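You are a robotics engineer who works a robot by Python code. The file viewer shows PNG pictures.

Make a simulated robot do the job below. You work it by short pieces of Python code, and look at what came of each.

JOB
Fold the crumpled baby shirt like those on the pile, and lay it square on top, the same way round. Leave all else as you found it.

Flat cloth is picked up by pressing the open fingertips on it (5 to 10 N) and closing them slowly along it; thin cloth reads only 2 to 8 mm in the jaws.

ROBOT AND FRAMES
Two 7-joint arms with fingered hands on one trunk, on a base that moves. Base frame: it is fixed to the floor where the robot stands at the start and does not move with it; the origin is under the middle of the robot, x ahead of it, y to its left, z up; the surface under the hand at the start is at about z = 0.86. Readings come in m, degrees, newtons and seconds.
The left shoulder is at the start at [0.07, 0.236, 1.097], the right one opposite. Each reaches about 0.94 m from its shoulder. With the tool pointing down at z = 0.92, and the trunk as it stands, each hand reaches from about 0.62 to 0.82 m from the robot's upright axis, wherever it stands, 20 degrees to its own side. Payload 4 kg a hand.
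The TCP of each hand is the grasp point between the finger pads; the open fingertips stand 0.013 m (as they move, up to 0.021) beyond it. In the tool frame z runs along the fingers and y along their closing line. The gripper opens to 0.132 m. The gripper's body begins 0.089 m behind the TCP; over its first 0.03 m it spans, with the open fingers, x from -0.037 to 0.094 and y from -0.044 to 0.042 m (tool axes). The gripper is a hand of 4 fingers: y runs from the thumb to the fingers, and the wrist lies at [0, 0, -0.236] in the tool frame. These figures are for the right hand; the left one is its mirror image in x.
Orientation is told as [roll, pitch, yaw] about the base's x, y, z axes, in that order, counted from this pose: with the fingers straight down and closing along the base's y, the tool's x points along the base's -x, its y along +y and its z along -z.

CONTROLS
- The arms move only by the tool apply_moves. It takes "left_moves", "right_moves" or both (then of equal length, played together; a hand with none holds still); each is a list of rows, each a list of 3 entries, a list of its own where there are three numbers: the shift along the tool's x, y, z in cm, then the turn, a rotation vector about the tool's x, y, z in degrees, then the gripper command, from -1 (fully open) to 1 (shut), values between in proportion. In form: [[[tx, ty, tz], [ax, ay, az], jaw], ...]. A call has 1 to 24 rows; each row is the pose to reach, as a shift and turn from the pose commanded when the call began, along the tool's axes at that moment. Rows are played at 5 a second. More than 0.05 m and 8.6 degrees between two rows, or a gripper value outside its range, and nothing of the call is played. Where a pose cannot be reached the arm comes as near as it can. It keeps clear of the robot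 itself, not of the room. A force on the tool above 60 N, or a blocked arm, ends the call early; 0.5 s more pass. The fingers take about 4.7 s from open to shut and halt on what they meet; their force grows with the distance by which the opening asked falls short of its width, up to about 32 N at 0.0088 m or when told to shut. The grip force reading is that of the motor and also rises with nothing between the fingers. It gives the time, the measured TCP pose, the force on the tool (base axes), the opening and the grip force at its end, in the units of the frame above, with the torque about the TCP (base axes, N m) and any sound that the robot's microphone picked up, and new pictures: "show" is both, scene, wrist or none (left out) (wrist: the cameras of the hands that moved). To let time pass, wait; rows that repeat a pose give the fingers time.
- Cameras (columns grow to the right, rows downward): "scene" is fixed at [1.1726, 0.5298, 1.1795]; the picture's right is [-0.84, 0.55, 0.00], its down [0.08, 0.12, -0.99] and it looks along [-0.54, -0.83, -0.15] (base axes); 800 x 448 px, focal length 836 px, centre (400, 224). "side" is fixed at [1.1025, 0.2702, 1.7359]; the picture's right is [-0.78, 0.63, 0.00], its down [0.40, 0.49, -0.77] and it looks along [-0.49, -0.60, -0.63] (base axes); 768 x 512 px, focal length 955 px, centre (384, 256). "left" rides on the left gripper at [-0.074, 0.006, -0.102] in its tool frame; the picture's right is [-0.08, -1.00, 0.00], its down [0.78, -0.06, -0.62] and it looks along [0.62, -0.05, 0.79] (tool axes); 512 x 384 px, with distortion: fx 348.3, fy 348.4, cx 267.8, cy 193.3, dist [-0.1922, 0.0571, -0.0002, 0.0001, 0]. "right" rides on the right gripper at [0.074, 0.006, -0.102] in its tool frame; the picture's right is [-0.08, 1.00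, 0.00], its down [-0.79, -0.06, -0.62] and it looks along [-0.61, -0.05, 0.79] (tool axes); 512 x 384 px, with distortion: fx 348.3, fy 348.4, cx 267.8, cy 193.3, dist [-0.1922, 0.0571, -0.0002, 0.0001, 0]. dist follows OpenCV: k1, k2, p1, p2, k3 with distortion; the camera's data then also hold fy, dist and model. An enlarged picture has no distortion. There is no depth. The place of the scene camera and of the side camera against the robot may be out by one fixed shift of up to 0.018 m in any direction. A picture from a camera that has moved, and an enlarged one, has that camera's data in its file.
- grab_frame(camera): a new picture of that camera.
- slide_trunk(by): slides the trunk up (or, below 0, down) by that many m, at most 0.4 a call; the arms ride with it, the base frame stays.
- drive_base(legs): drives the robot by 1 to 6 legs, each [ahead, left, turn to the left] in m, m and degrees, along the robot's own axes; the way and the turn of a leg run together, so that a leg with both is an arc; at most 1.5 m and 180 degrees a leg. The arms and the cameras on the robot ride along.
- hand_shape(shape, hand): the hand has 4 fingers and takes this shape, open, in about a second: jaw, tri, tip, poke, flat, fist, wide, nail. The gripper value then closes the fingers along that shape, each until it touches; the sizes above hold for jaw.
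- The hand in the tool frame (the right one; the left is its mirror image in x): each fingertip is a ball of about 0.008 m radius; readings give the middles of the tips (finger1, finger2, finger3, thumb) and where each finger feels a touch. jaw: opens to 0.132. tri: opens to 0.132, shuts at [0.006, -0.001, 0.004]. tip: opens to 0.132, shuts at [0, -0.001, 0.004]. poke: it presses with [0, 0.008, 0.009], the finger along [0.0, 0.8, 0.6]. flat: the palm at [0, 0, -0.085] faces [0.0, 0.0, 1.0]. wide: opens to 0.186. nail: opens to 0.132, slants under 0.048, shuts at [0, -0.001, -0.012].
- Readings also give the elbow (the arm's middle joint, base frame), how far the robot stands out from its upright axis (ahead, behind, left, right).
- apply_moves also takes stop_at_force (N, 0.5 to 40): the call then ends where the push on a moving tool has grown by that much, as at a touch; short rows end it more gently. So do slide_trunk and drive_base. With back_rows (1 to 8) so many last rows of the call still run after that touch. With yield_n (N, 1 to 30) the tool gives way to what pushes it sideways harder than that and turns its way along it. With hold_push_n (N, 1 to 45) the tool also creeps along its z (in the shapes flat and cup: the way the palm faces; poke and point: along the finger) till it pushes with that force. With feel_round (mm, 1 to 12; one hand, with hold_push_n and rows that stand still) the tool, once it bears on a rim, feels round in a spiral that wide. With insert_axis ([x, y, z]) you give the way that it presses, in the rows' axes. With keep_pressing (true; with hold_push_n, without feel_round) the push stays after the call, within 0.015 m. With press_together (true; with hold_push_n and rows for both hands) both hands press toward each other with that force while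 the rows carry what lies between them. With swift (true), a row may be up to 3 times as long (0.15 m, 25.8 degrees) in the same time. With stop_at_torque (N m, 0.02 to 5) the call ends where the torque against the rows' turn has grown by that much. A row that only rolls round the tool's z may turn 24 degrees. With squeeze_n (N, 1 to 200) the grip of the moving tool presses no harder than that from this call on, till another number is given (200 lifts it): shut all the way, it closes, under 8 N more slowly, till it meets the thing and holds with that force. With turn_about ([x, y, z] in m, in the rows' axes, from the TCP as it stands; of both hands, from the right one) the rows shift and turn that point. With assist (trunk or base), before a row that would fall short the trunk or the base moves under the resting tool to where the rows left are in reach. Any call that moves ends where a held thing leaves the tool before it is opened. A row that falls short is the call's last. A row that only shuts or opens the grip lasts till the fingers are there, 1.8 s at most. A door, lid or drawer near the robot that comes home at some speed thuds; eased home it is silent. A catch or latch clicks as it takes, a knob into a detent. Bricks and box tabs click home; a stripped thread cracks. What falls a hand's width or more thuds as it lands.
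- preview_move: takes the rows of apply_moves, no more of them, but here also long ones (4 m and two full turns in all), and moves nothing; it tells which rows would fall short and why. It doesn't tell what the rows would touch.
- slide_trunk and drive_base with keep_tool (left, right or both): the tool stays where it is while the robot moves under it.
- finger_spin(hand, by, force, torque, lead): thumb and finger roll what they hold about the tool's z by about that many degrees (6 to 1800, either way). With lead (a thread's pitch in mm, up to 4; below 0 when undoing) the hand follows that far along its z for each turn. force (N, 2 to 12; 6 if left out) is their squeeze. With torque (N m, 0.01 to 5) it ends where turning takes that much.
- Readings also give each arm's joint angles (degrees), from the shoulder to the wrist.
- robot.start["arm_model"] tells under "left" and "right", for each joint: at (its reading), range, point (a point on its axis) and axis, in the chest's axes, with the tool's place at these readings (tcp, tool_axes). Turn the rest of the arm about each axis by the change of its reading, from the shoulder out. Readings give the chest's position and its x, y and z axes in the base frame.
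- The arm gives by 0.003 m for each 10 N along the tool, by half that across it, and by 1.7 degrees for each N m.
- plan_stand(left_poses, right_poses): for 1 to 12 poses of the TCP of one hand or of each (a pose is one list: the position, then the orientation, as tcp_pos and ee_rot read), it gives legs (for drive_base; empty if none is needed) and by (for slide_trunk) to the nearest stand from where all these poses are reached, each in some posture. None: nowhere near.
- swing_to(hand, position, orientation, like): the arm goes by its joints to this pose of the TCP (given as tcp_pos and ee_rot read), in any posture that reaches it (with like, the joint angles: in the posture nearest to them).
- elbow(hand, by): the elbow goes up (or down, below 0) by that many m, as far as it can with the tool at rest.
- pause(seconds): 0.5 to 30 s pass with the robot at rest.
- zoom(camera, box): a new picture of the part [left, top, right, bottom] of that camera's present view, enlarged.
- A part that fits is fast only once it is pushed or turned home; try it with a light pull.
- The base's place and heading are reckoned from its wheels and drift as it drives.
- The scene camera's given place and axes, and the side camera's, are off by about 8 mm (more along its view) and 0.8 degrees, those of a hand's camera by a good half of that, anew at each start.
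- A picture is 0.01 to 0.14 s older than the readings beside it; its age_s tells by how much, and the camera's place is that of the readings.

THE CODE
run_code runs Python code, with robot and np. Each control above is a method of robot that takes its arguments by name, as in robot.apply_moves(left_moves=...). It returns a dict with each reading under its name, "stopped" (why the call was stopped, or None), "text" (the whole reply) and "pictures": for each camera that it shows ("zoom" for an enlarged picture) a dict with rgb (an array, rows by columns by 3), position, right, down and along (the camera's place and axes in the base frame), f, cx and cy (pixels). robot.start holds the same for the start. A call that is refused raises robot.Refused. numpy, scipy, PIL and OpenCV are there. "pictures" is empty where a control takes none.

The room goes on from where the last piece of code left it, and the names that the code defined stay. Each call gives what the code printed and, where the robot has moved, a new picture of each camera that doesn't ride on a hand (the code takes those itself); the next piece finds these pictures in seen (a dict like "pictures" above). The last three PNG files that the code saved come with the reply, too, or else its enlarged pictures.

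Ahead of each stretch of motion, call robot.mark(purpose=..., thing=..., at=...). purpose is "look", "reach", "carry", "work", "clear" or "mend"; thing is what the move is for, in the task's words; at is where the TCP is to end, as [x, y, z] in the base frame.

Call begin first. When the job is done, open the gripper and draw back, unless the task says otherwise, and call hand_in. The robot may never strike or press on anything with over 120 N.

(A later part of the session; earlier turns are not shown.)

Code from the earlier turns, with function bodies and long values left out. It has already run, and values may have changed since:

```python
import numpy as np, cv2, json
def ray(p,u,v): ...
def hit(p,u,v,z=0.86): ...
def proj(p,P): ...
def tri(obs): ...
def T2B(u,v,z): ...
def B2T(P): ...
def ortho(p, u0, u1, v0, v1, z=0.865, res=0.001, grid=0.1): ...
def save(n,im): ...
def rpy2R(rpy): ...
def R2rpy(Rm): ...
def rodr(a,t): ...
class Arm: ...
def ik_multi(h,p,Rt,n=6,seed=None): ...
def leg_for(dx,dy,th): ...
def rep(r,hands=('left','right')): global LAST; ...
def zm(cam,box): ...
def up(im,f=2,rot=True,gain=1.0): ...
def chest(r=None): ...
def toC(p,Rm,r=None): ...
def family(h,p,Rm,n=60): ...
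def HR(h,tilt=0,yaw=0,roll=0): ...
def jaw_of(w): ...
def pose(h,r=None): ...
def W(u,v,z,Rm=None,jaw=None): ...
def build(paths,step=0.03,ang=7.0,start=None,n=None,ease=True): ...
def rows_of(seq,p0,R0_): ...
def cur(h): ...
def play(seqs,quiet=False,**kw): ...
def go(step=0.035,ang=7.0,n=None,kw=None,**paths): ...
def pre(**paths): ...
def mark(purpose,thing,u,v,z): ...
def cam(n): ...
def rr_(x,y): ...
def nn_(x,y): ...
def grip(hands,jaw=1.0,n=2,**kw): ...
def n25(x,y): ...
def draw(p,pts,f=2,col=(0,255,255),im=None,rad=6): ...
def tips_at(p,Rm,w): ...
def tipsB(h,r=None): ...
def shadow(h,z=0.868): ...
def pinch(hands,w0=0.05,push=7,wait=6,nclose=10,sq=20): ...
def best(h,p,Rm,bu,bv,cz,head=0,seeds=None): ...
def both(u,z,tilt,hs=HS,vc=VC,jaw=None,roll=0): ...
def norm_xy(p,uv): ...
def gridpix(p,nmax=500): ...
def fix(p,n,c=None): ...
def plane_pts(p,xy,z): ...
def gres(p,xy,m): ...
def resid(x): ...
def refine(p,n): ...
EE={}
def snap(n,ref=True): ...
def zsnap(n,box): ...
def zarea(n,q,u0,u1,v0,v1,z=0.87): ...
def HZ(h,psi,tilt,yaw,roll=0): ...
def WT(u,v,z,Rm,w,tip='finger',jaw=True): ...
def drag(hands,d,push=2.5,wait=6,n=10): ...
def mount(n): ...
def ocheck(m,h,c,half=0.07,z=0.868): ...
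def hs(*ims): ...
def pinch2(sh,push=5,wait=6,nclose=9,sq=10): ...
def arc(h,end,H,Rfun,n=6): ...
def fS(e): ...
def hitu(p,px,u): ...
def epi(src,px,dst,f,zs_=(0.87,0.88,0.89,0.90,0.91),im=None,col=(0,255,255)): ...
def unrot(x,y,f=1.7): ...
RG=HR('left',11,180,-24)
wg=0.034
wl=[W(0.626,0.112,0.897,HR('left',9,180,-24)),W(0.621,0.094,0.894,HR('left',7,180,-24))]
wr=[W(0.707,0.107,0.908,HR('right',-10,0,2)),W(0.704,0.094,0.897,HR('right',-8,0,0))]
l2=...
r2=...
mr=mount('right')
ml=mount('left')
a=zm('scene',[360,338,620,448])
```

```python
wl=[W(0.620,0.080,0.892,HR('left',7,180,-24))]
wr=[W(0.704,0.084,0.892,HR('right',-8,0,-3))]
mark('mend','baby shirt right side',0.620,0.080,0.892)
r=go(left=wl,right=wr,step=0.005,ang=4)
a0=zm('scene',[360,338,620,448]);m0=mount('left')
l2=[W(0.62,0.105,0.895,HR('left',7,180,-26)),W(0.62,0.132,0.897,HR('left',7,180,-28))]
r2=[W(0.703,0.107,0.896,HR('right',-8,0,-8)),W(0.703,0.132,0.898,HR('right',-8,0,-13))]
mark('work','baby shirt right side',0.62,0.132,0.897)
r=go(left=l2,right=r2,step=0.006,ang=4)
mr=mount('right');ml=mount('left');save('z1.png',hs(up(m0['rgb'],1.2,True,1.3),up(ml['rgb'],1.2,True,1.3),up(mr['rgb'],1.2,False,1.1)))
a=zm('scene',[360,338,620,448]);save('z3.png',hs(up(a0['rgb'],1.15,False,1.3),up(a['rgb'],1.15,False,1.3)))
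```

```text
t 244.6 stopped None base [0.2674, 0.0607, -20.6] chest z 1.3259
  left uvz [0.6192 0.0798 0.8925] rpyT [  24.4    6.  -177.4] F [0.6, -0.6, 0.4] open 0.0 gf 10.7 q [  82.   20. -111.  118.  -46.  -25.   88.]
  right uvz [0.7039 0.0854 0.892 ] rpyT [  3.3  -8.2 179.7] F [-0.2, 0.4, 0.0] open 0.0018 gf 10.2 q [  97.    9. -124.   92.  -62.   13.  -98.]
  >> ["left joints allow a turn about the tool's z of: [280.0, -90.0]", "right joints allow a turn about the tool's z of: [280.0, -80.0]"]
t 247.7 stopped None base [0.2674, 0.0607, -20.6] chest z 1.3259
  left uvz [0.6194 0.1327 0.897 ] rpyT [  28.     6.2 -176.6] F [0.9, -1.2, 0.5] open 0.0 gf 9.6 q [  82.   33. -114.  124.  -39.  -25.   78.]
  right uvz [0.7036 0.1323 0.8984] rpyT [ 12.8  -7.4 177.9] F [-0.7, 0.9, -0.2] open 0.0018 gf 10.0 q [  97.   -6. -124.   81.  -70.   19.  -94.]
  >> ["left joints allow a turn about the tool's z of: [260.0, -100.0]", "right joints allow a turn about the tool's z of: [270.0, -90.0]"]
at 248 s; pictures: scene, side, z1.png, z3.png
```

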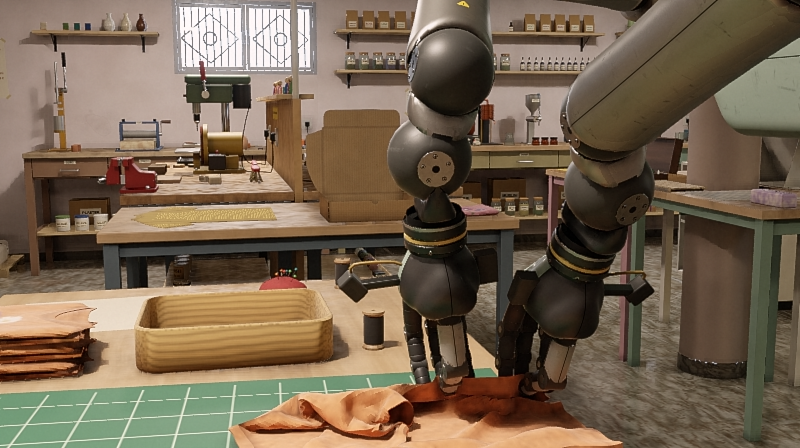

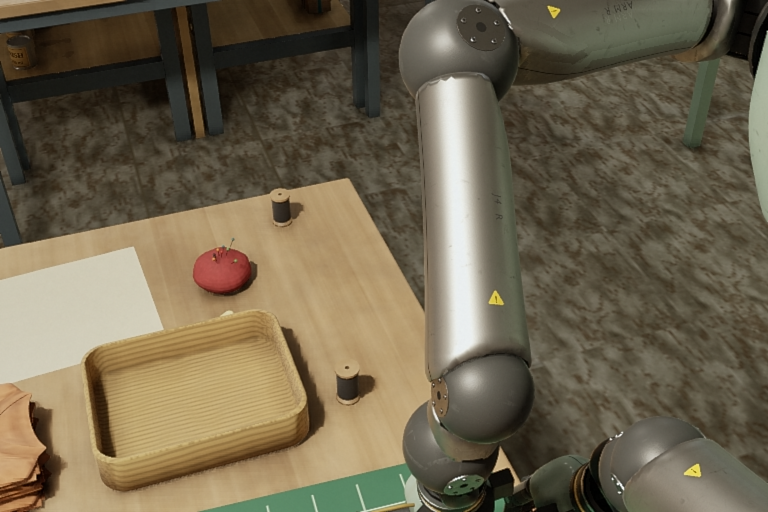

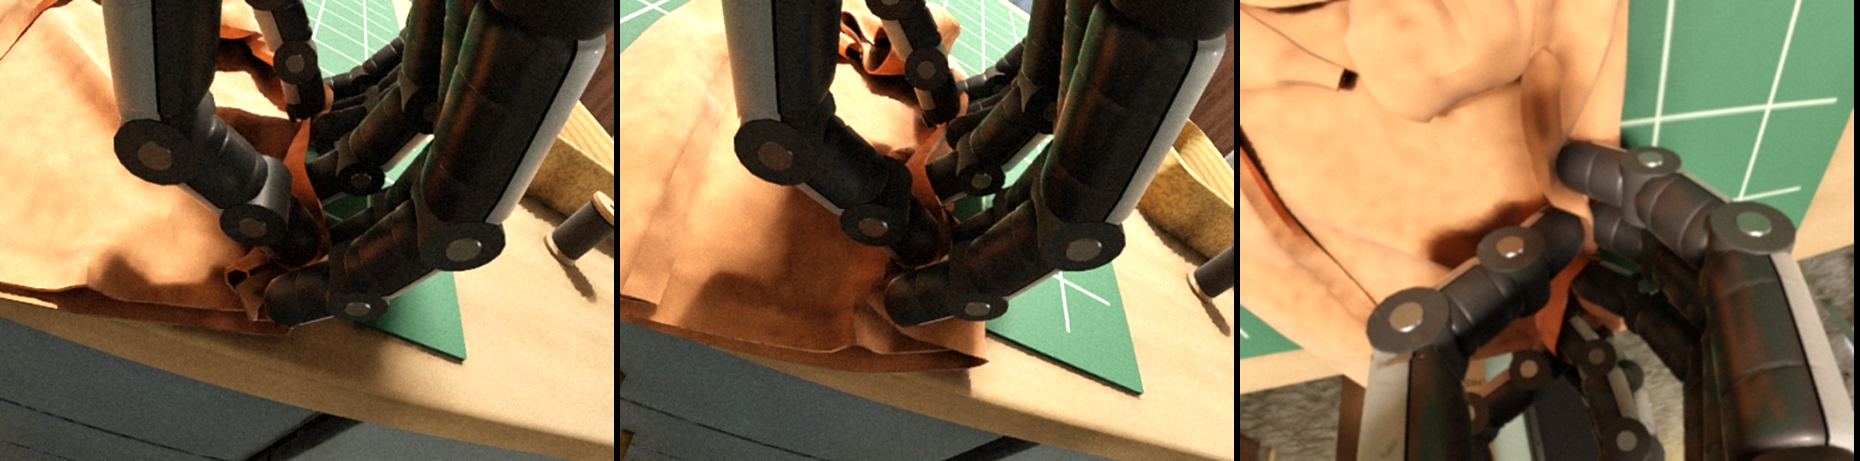

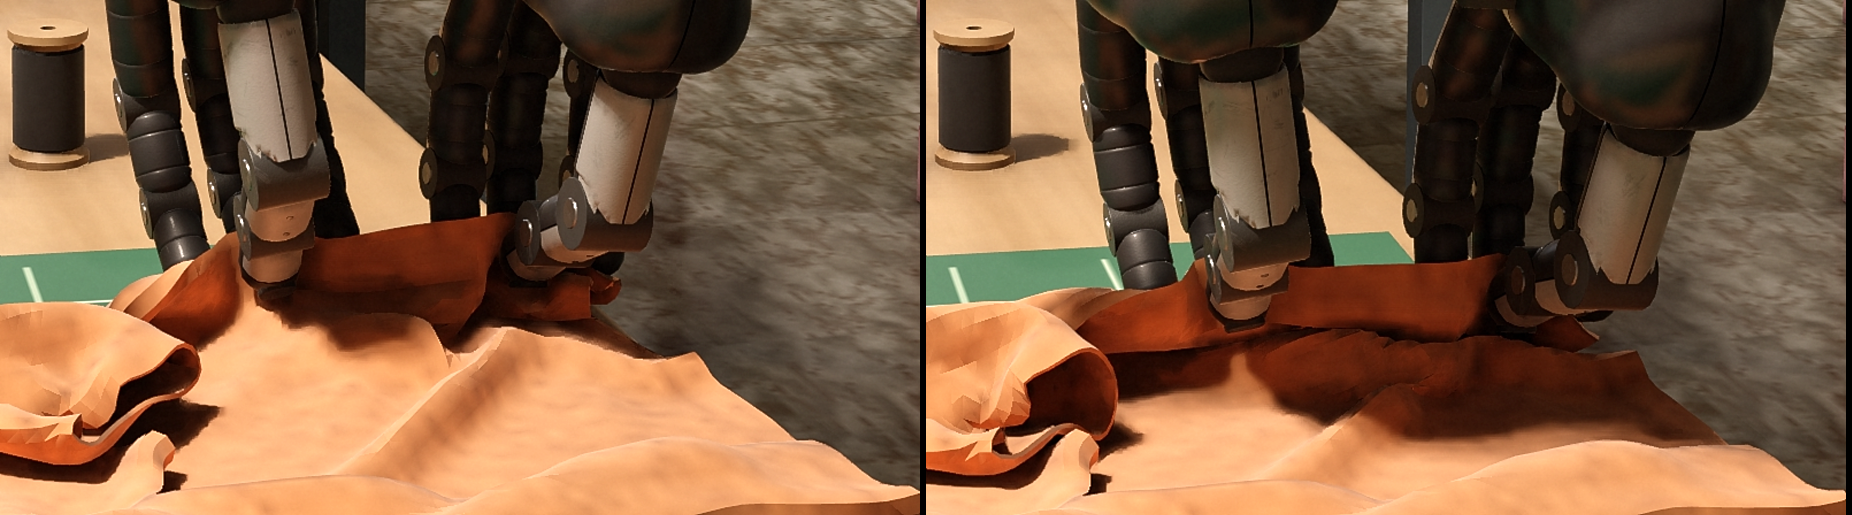

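```python
l2=[W(0.621,0.150,0.898,HR('left',7,180,-30)),W(0.621,0.169,0.895,HR('left',7,180,-33))]
r2=[W(0.703,0.150,0.899,HR('right',-8,0,-14)),W(0.703,0.169,0.896,HR('right',-8,0,-15))]
mark('work','baby shirt right side',0.621,0.169,0.895)
r=go(left=l2,right=r2,step=0.006,ang=4)
mr=mount('right');ml=mount('left');save('z1.png',hs(up(ml['rgb'],1.7,True,1.4),up(mr['rgb'],1.7,False,1.1)))
a=zm('scene',[360,338,620,448]);save('z3.png',up(a['rgb'],1.5,False,1.4))
save('o1.png',hs(np.clip(ortho(ml,0.56,0.72,0.06,0.30,z=0.872,res=0.0003,grid=0.02)*1.3,0,255).astype(np.uint8),ortho(mr,0.60,0.80,0.06,0.26,z=0.876,res=0.0003,grid=0.02)))
```

```text
t 249.9 stopped None base [0.2674, 0.0607, -20.6] chest z 1.3257
  left uvz [0.6211 0.1684 0.8951] rpyT [  33.1    5.9 -176.1] F [0.3, -0.7, 0.8] open 0.0 gf 10.1 q [  79.   44. -115.  126.  -30.  -21.   66.]
  right uvz [0.7024 0.1692 0.8953] rpyT [ 15.4  -8.3 178. ] F [-0.4, 0.5, -0.1] open 0.0018 gf 10.7 q [  95.  -15. -126.   70.  -73.   24.  -96.]
  >> ["left joints allow a turn about the tool's z of: [240.0, -110.0]", "right joints allow a turn about the tool's z of: [270.0, -90.0]"]
at 250 s; pictures: scene, side, z1.png, z3.png, o1.png
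```

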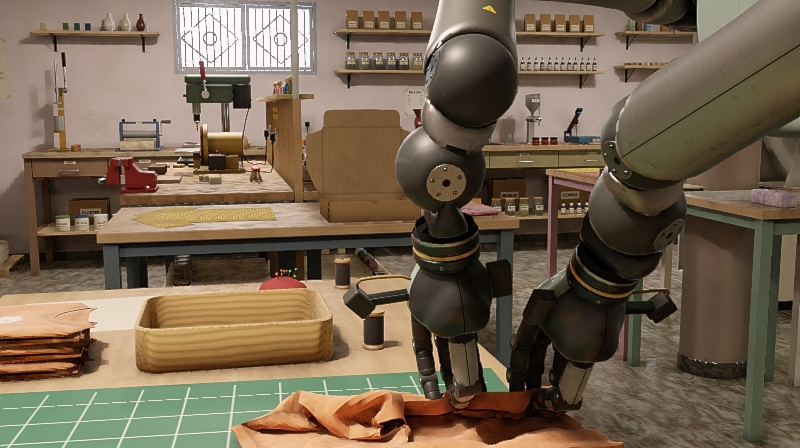

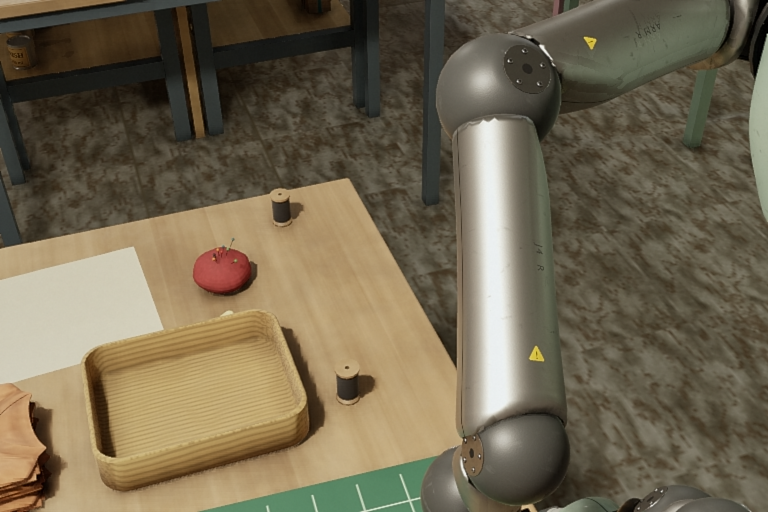

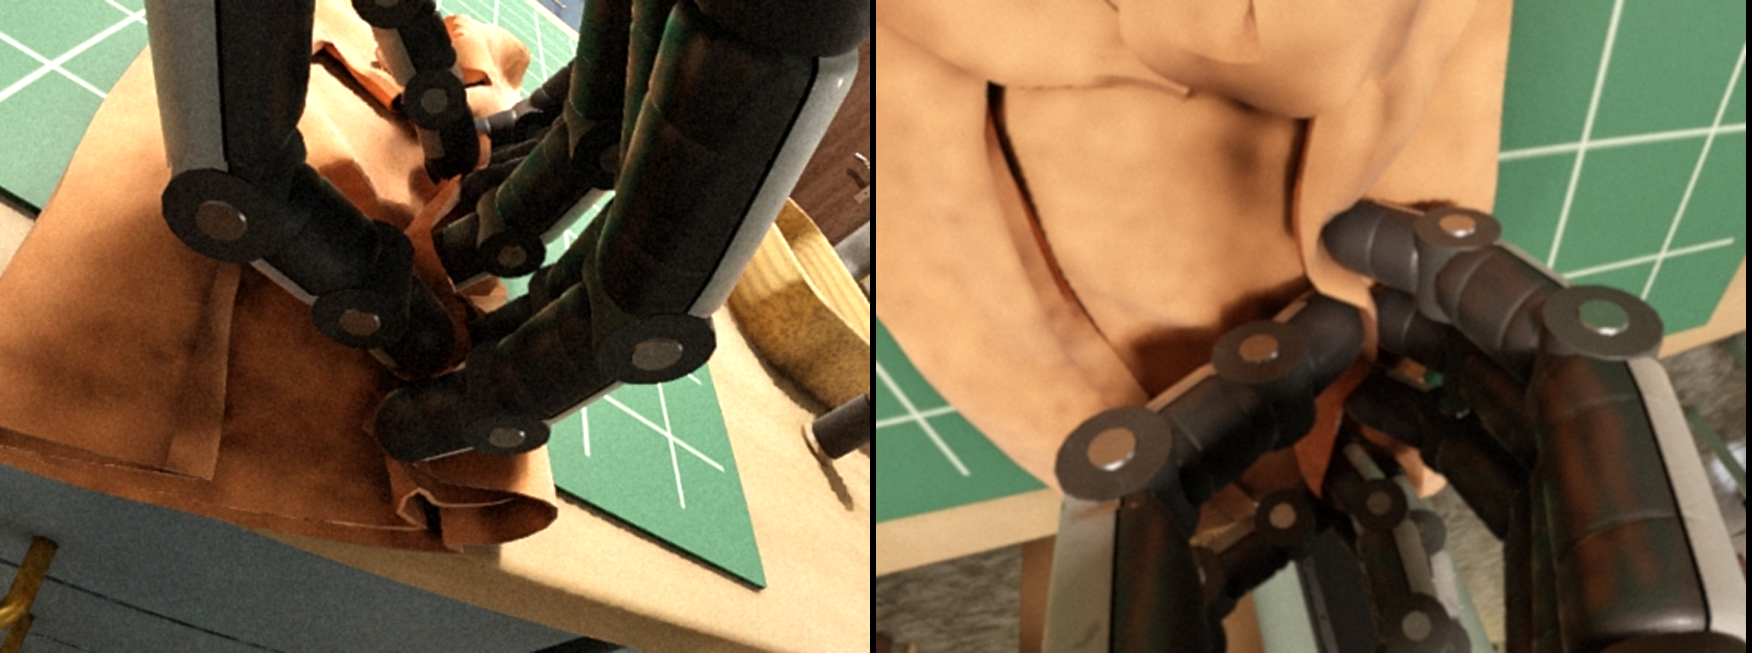

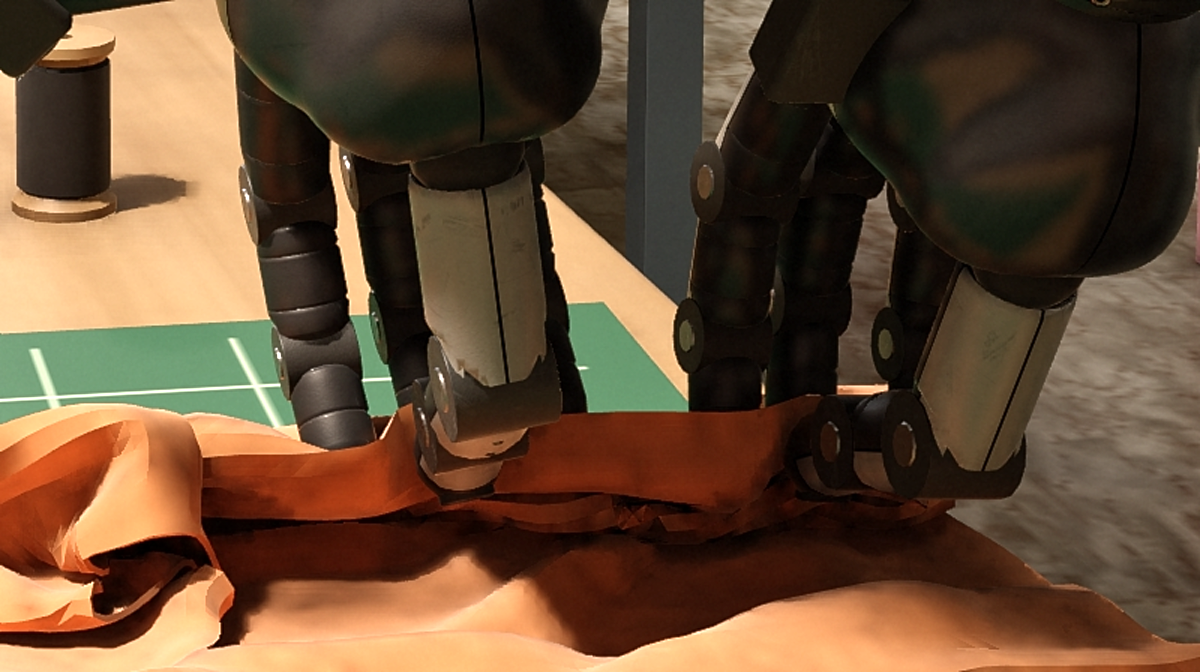

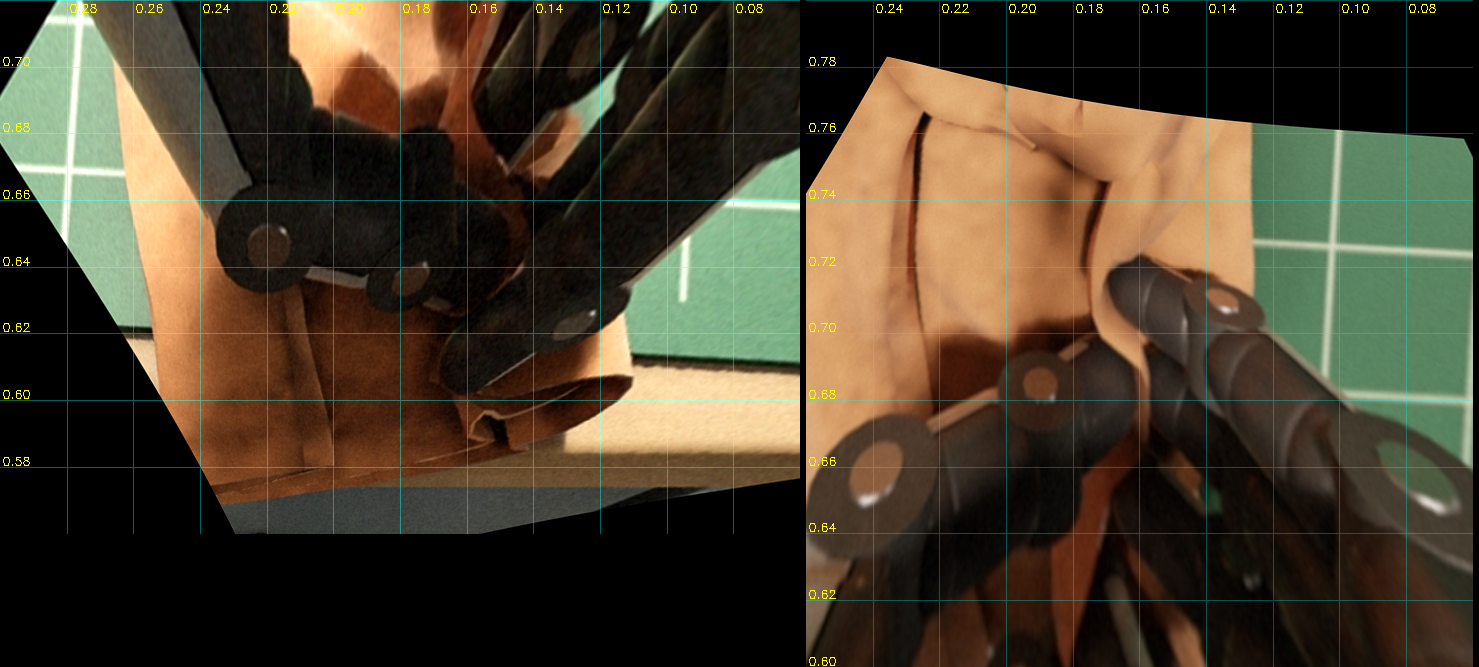

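```python
tl=B2T(tipsB('left'))[3];tr=B2T(tipsB('right'))[3];print(tl,tr)
RLo=HR('left',7,180,-28);RRo=HR('right',-8,0,-12)
wl=[WT(tl[0],tl[1]+0.012,tl[2]+0.002,RLo,0.02,'thumb'),WT(tl[0],tl[1]+0.026,tl[2]+0.005,RLo,0.028,'thumb')]
wr=[WT(tr[0],tr[1]+0.012,tr[2]+0.0,RRo,0.02,'thumb'),WT(tr[0],tr[1]+0.024,tr[2]+0.002,RRo,0.028,'thumb')]
mark('clear','baby shirt right side',*B2T(wl[-1][0]))
r=go(left=wl,right=wr,n=7)
wl=[W(0.62,0.20,0.945,HR('left',4,180,-22),jaw_of(0.05)),W(0.63,0.27,1.0,HR('left',-5,180,-15),jaw_of(0.08)),W(0.66,0.30,1.04,HR('left',-12,180,-15),jaw_of(0.10))]
wr=[W(0.705,0.172,0.95,HR('right',-4,0,-6),jaw_of(0.05)),W(0.74,0.11,1.03,HR('right',10,0,8),jaw_of(0.08)),W(0.79,0.06,1.08,HR('right',24,0,16),jaw_of(0.11))]
pre(left=wl,right=wr)
mark('clear','baby shirt right side',0.79,0.06,1.08)
r=go(left=wl,right=wr,step=0.022,ang=6)
ml=snap('left');mr=snap('right');print(EE)
save('z1.png',hs(up(ml['rgb'],1.7,True,1.1),up(mr['rgb'],1.7,False,1.0)))
save('o1.png',hs(ortho(ml,0.55,0.95,0.06,0.34,z=0.874,res=0.0005,grid=0.05),ortho(mr,0.55,0.95,0.06,0.34,z=0.874,res=0.0005,grid=0.05)))
a=zm('scene',[210,338,630,448]);save('z3.png',up(a['rgb'],1.9,False,1.2))
```

```text
[0.6216 0.1713 0.8885] [0.7017 0.1757 0.8928]
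t 251.7 stopped None base [0.2674, 0.0608, -20.6] chest z 1.3265
  left uvz [0.6211 0.1791 0.9064] rpyT [  28.4    6.3 -176.6] F [0.0, -0.2, 0.6] open 0.0246 gf 0.0 q [  84.   42. -116.  128.  -37.  -22.   73.]
  right uvz [0.7023 0.1769 0.9024] rpyT [ 12.3  -7.3 178.4] F [-0.1, 0.1, -0.1] open 0.0264 gf 0.1 q [  96.  -12. -123.   74.  -71.   21.  -95.]
  >> ["left joints allow a turn about the tool's z of: [250.0, -100.0]", "right joints allow a turn about the tool's z of: [270.0, -90.0]"]
preview: every row is in reach
left fingertips at the last pose, as now bent (base frame): [[0.694, 0.045, 1.045], [0.715, 0.036, 1.041], [0.735, 0.027, 1.036], [0.729, 0.074, 1.031]]
right fingertips at the last pose, as now bent (base frame): [[0.777, -0.243, 1.078], [0.758, -0.234, 1.068], [0.739, -0.223, 1.06], [0.772, -0.193, 1.082]]
t 254.9 stopped None base [0.2674, 0.0607, -20.6] chest z 1.3254
  left uvz [0.6606 0.2989 1.0402] rpyT [ 15.4 -11.5 176.9] F [-0.2, 0.3, 0.1] open 0.0894 gf 0.0 q [ 108.   47. -111.  117.  -67.   24.   71.]
  right uvz [0.7902 0.0585 1.0793] rpyT [-17.7  22.5 172.8] F [-0.3, 0.4, -0.2] open 0.0879 gf 0.2 q [ 114.   37. -114.  119.  -54.   -9.  -97.]
  >> ["left joints allow a turn about the tool's z of: [250.0, -100.0]", "right joints allow a turn about the tool's z of: [270.0, -80.0]"]
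{'left': array([ 0.0034,  0.0002,  0.0007, -0.0096,  0.0034,  0.0021]), 'right': array([ 0.0012, -0.0007, -0.0003,  0.0026,  0.0008,  0.0001]), 'side': array([-0.0005,  0.0002,  0.0175, -0.012 , -0.0041,  0.0032]), 'scene': array([0., 0., 0., 0., 0., 0.])}
at 255 s; pictures: scene, side, z1.png, o1.png, z3.png
```

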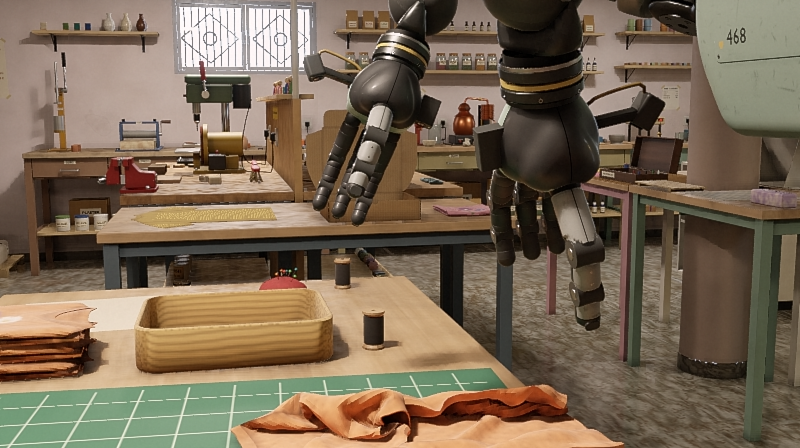

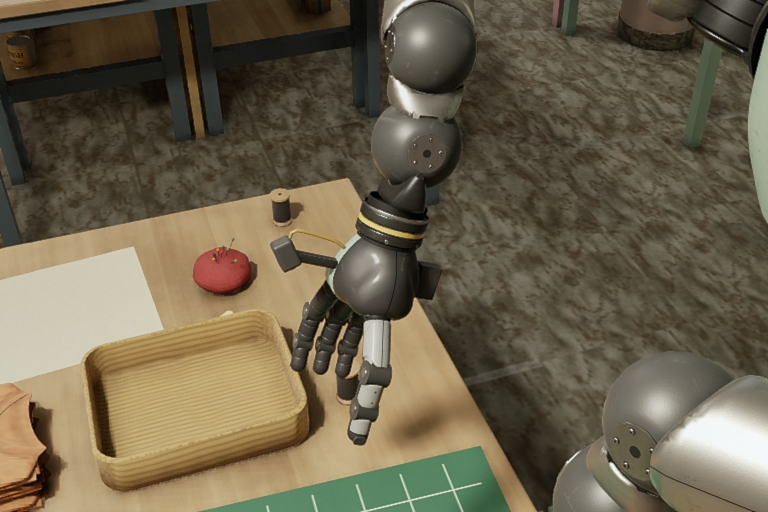

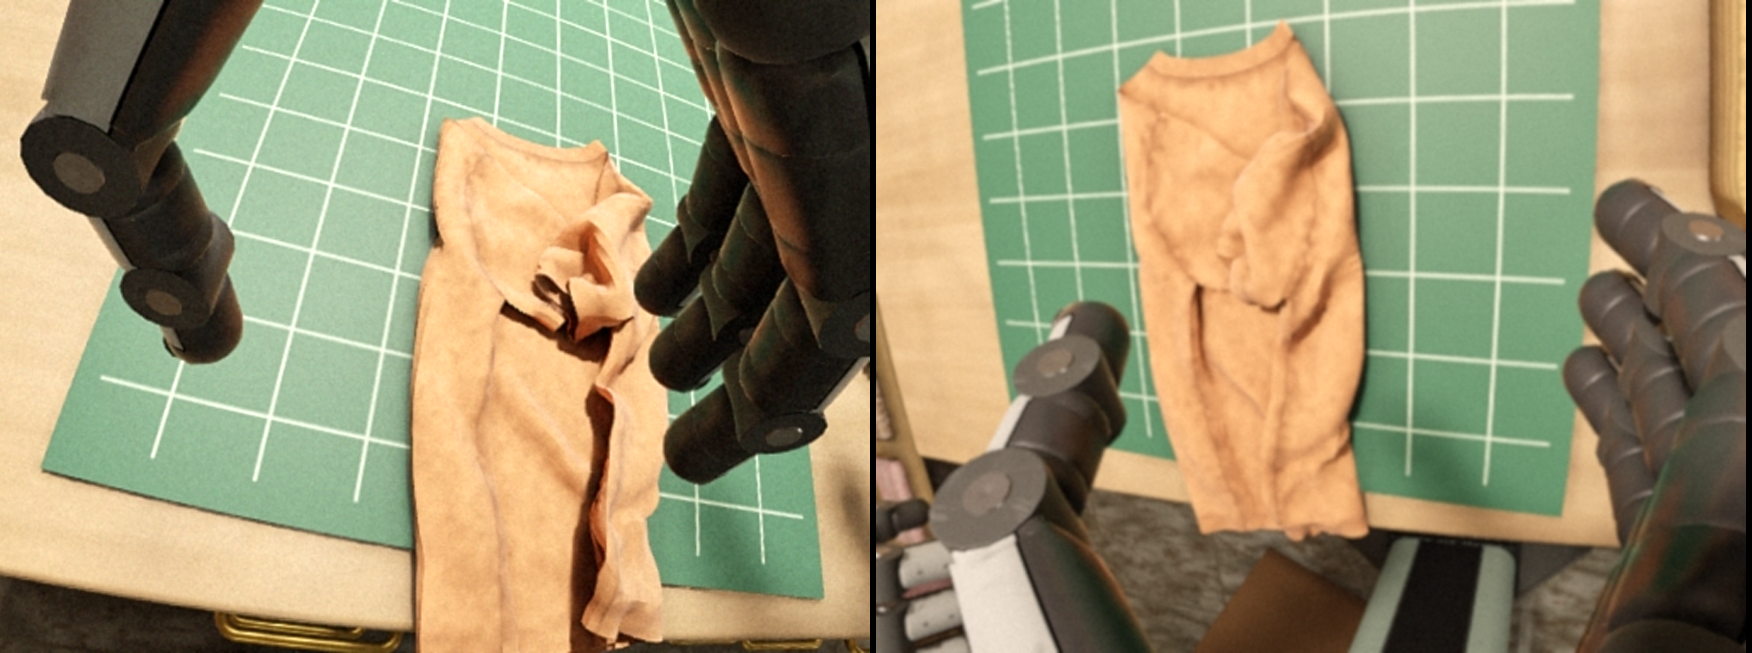

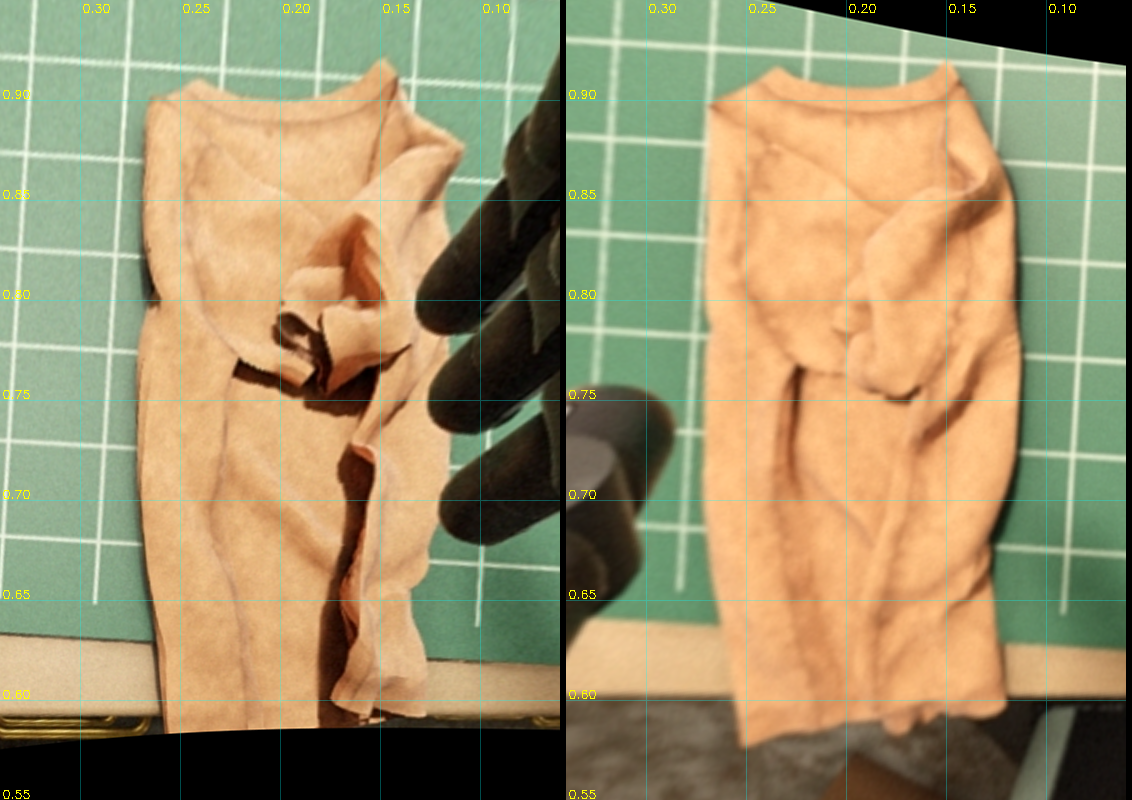

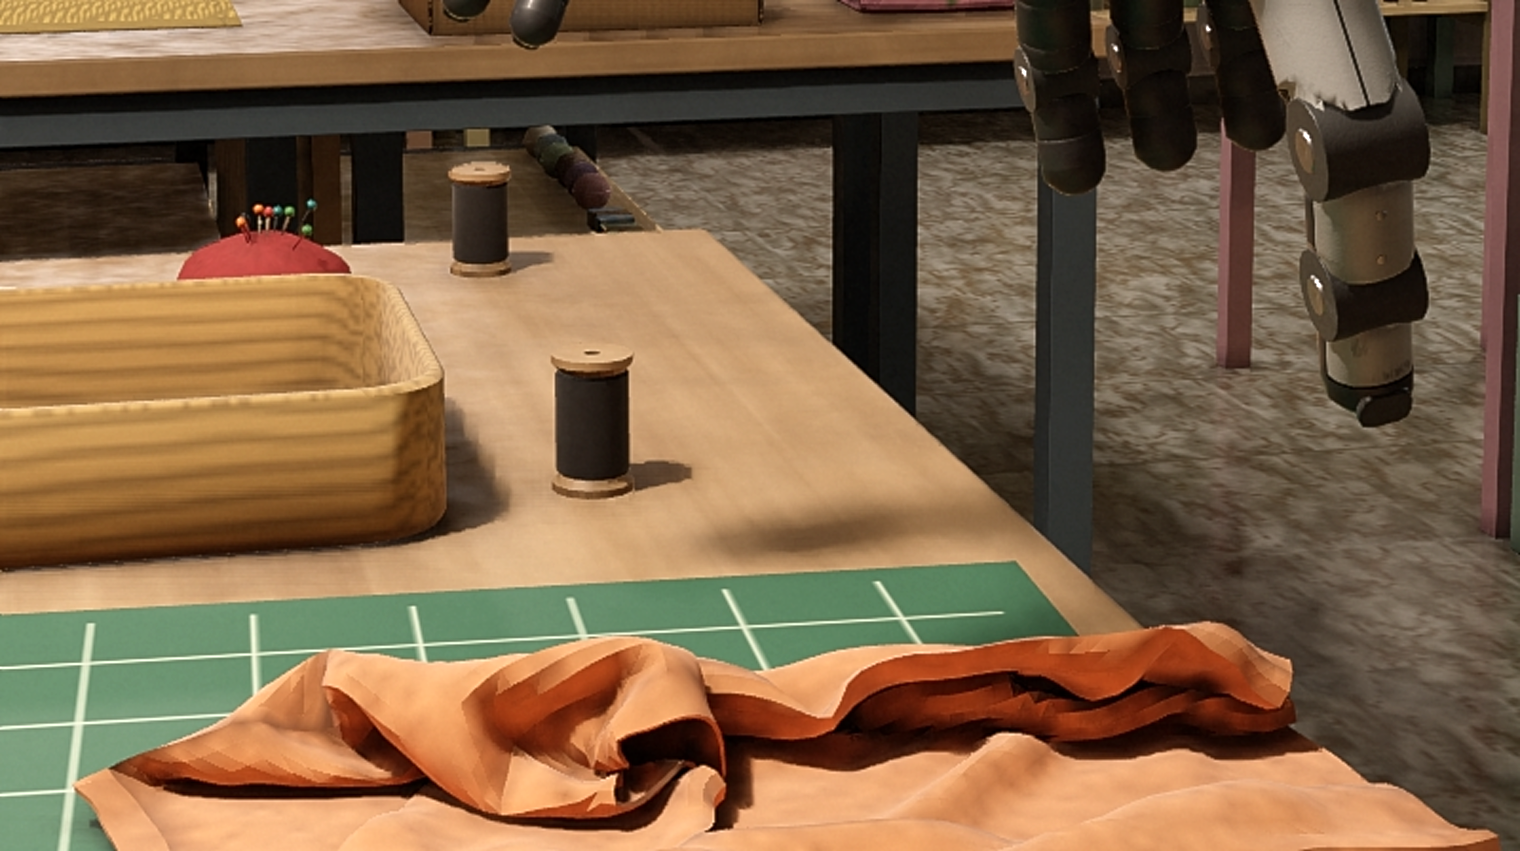

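```python
zl=zarea('left',ml,0.74,0.93,0.11,0.24);zr=zarea('right',mr,0.74,0.93,0.11,0.24)
save('z1.png',hs(up(zl['rgb'],1.8,True,1.1),up(zr['rgb'],1.8,False,1.05)))
zl2=zarea('left',ml,0.58,0.72,0.11,0.24);zr2=zarea('right',mr,0.57,0.72,0.11,0.26)
save('z2.png',hs(up(zl2['rgb'],1.8,True,1.1),up(zr2['rgb'],1.8,False,1.05)))
zs1=fix(zm('scene',[430,370,590,448]),'scene');zs2=fix(zm('scene',[270,370,430,448]),'scene')
save('z3.png',hs(up(zs2['rgb'],1.15,False,1.3),up(zs1['rgb'],1.15,False,1.6)))
```

```text
at 255 s; pictures: z1.png, z2.png, z3.png
```

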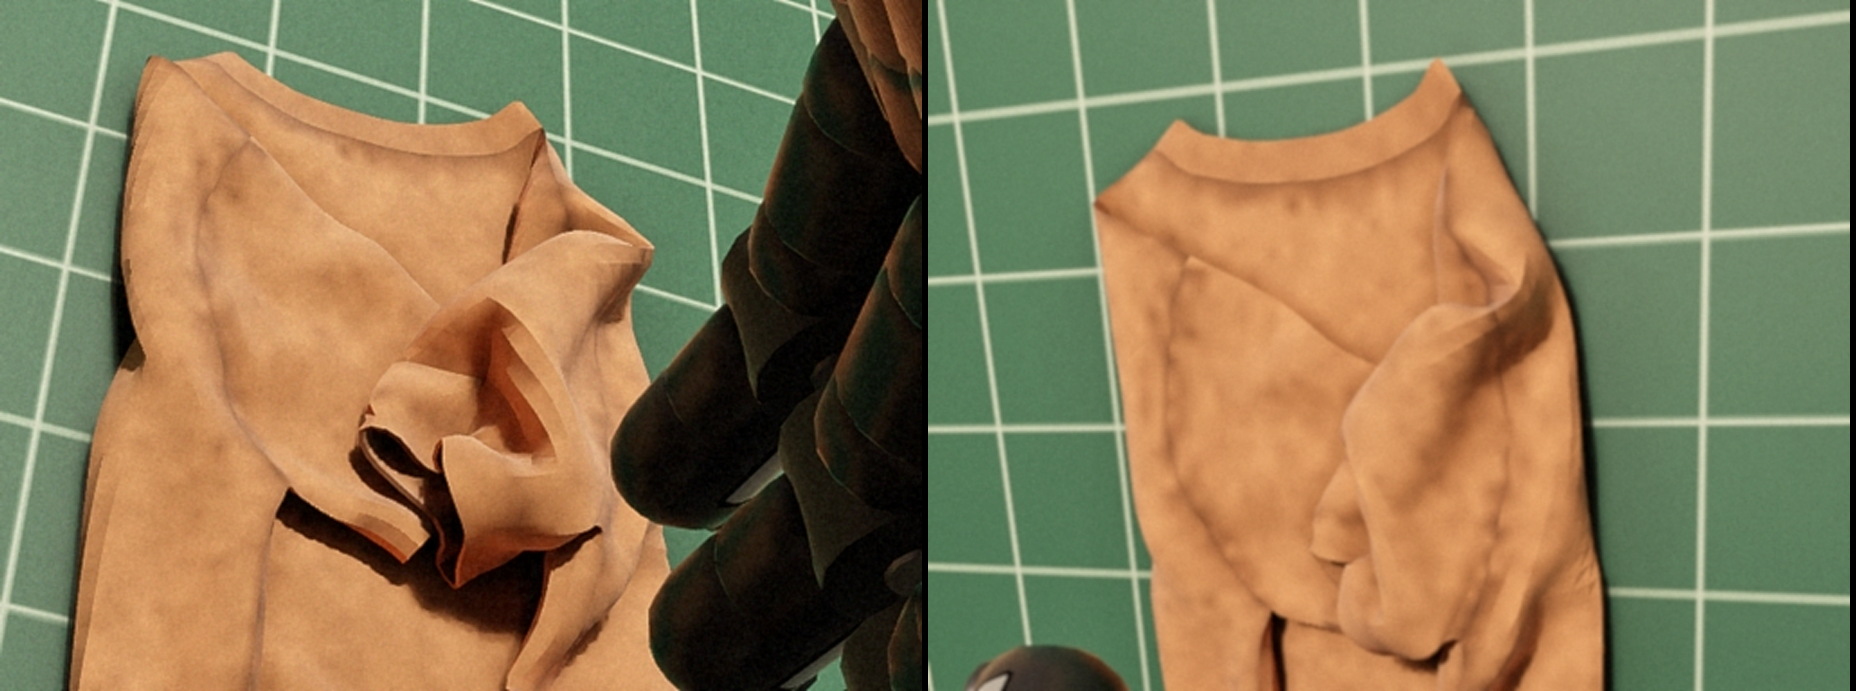

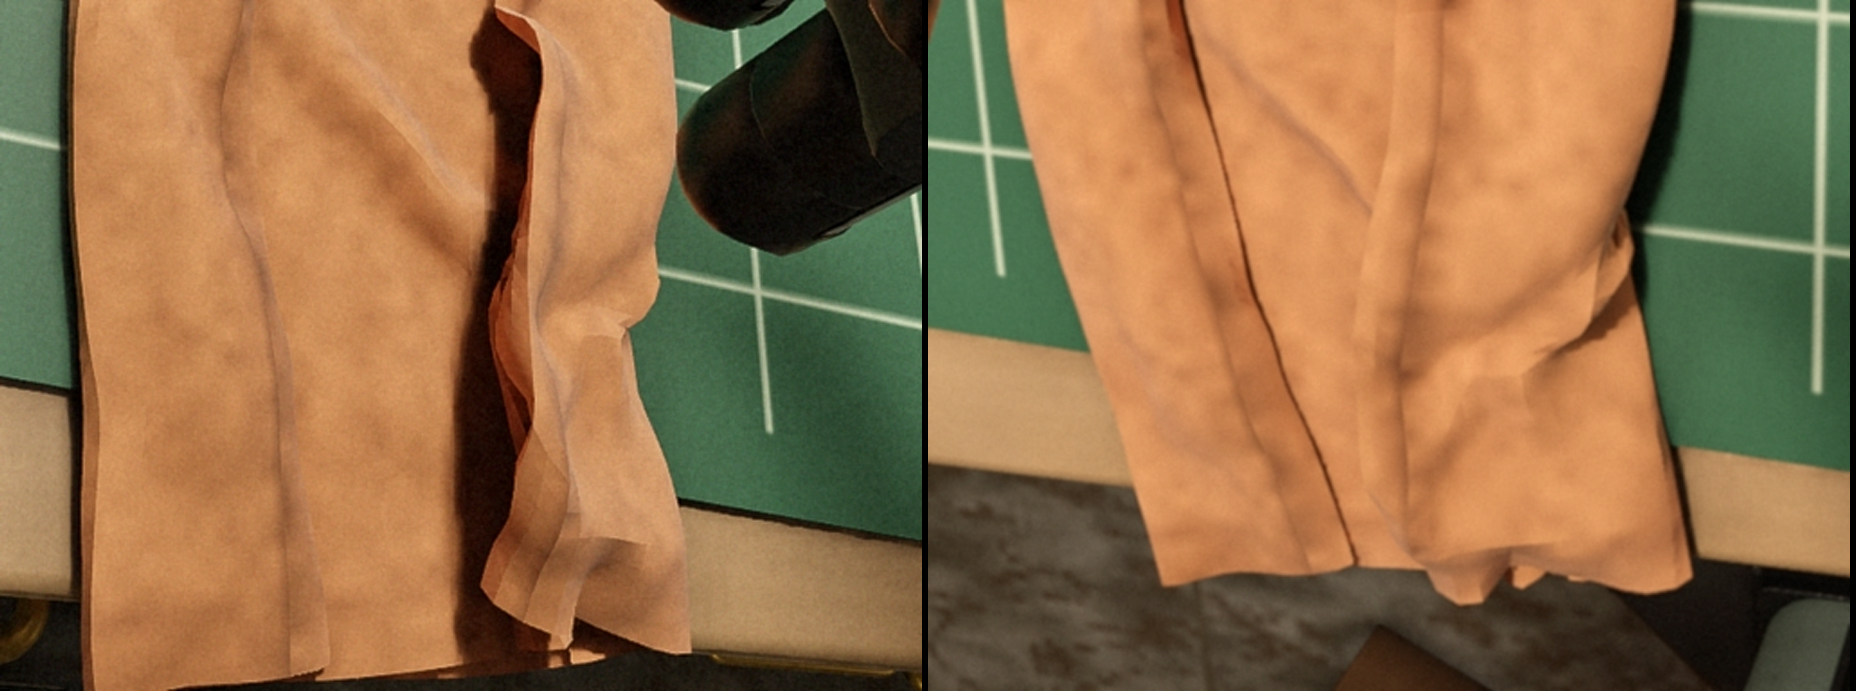

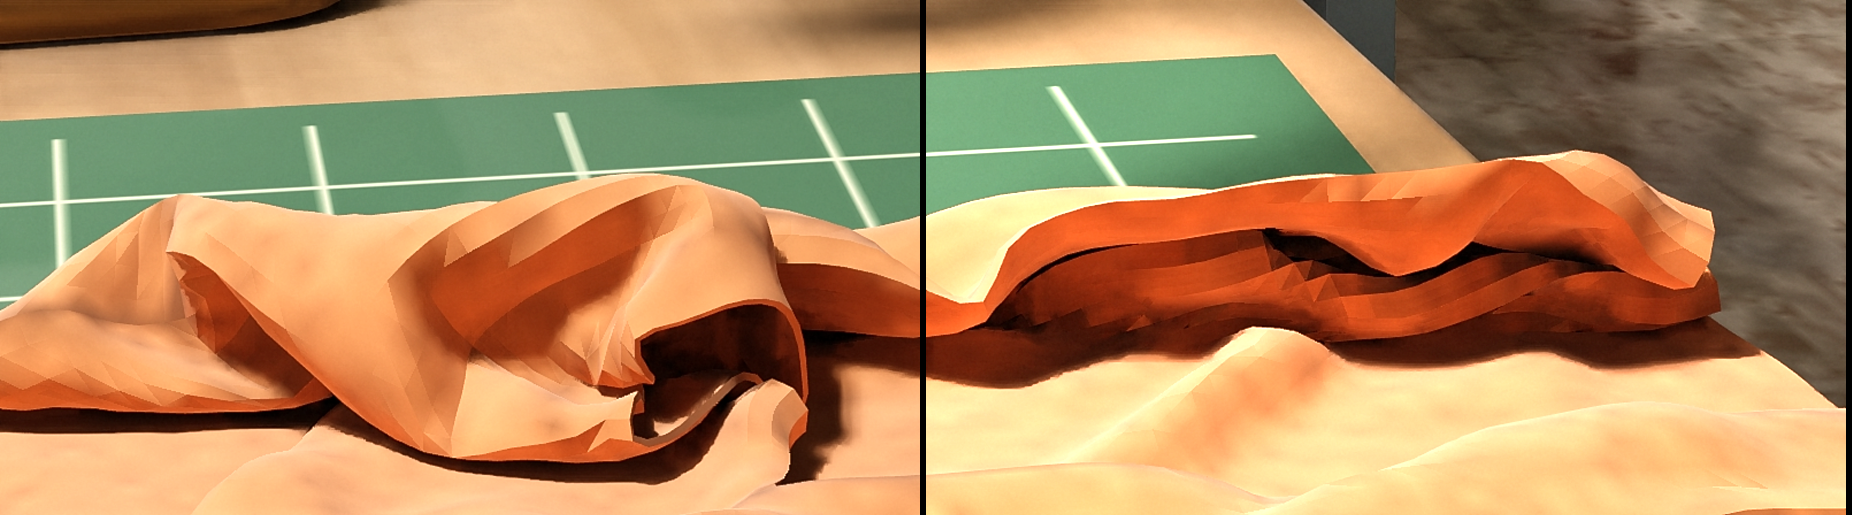

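```python
def U_(x,y,f=1.8): return (511-((x+.5)/f-.5),383-((y+.5)/f-.5))
def Rr_(x,y,f=1.8,off=928): return ((x-off)/f,y/f)
def S_(x,y,f=1.15): return (x/f,y/f)
F={'top corner':[(zl,*U_(362,432)),(zr,*Rr_(1312,552)),(zs2,*S_(637,440))],
 'notch':[(zl,*U_(438,470)),(zr,*Rr_(1345,563)),(zs2,*S_(652,383))],
 'arch':[(zl,*U_(443,437)),(zs2,*S_(640,341))],
 'low corner':[(zl,*U_(457,585)),(zs2,*S_(805,385))],
 'crest far':[(zl,*U_(490,298)),(zr,*Rr_(1345,420)),(zs2,*S_(388,280))],
 'crest near':[(zl,*U_(556,455)),(zs2,*S_(685,185))],
 'cuff band top':[(zl,*U_(400,363)),(zs2,*S_(452,456))],
 'peak':[(zl,*U_(652,248)),(zr,*Rr_(1523,255)),(zs2,*S_(180,197))],
 'lsleeve corner':[(zl,*U_(425,540)),(zs2,*S_(805,410))],
 'neckR':[(zl,*U_(518,102)),(zr,*Rr_(1438,60))],'neckL':[(zl,*U_(228,52)),(zr,*Rr_(1178,121))],
 'shL':[(zl,*U_(155,57)),(zr,*Rr_(1097,203))],'lseam':[(zl,*U_(250,137)),(zr,*Rr_(1190,258))],'larmpit':[(zl,*U_(290,488)),(zr,*Rr_(1277,612))]}
for k,o in F.items():
    X,e=tri(o);print(k,B2T(X),np.round(e,4))
```

```text
top corner [0.7876 0.204  0.8793] [0.0009 0.0005 0.0005]
notch [0.7819 0.188  0.8828] [0.0034 0.0032 0.0012]
arch [0.7843 0.1878 0.8894] [0.001 0.001]
low corner [0.7539 0.1764 0.8741] [0.0002 0.0002]
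crest far [0.8241 0.1773 0.898 ] [0.0003 0.002  0.0018]
crest near [0.7731 0.1694 0.9081] [0.0011 0.0011]
cuff band top [0.815  0.191  0.8741] [0.0008 0.0008]
peak [0.8572 0.1233 0.895 ] [0.0015 0.007  0.0069]
lsleeve corner [0.7593 0.1888 0.8775] [0.0032 0.0032]
neckR [0.9196 0.1495 0.8744] [0.0007 0.0007]
neckL [0.9185 0.2395 0.866 ] [0.0006 0.0006]
shL [0.8967 0.2644 0.8779] [0.0006 0.0006]
lseam [0.8778 0.2351 0.8764] [0.0006 0.0006]
larmpit [0.7689 0.2213 0.8768] [0.0011 0.0011]
at 255 s; pictures: none, as the robot has not moved
```

```python
RS=HZ('left',37,0,180,-12);gS=np.array([0.779,0.179])
wl=[W(0.735,0.235,0.975,HZ('left',22,-4,180,-13),jaw_of(0.05)),W(0.772,0.188,0.925,RS,jaw_of(0.036)),W(*gS,0.897,RS,jaw_of(0.034))]
pre(left=wl+[W(0.817,0.228,0.897,HZ('left',32,0,180,-30))])
mark('reach','baby shirt right sleeve',gS[0],gS[1],0.897)
r=go(left=wl,step=0.016,ang=6)
ml=mount('left');mr=snap('right');zr=zarea('right',mr,0.72,0.93,0.11,0.26)
save('z1.png',hs(up(ml['rgb'],1.7,True,1.3),up(zr['rgb'],1.7,False,1.05)))
a=zm('scene',[270,360,450,448]);save('z3.png',up(a['rgb'],1.5,False,1.3))
print(B2T(tipsB('left')))
```

```text
preview: every row is in reach
left fingertips at the last pose, as now bent (base frame): [[0.834, -0.122, 0.92], [0.856, -0.117, 0.921], [0.879, -0.112, 0.92], [0.835, -0.017, 0.864]]
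t 259.3 stopped None base [0.2674, 0.0607, -20.6] chest z 1.3259
  left uvz [0.7783 0.1785 0.8961] rpyT [  11.8    0.  -143.2] F [0.0, -0.4, 0.2] open 0.0351 gf 0.1 q [  90.   21. -112.   94.  -57.   -6.  110.]
  >> ["left joints allow a turn about the tool's z of: [300.0, -70.0]"]
[[0.7759 0.1434 0.8969]
 [0.7945 0.1577 0.8961]
 [0.8126 0.1719 0.8969]
 [0.762  0.199  0.8881]]
at 259 s; pictures: scene, side, z1.png, z3.png
```

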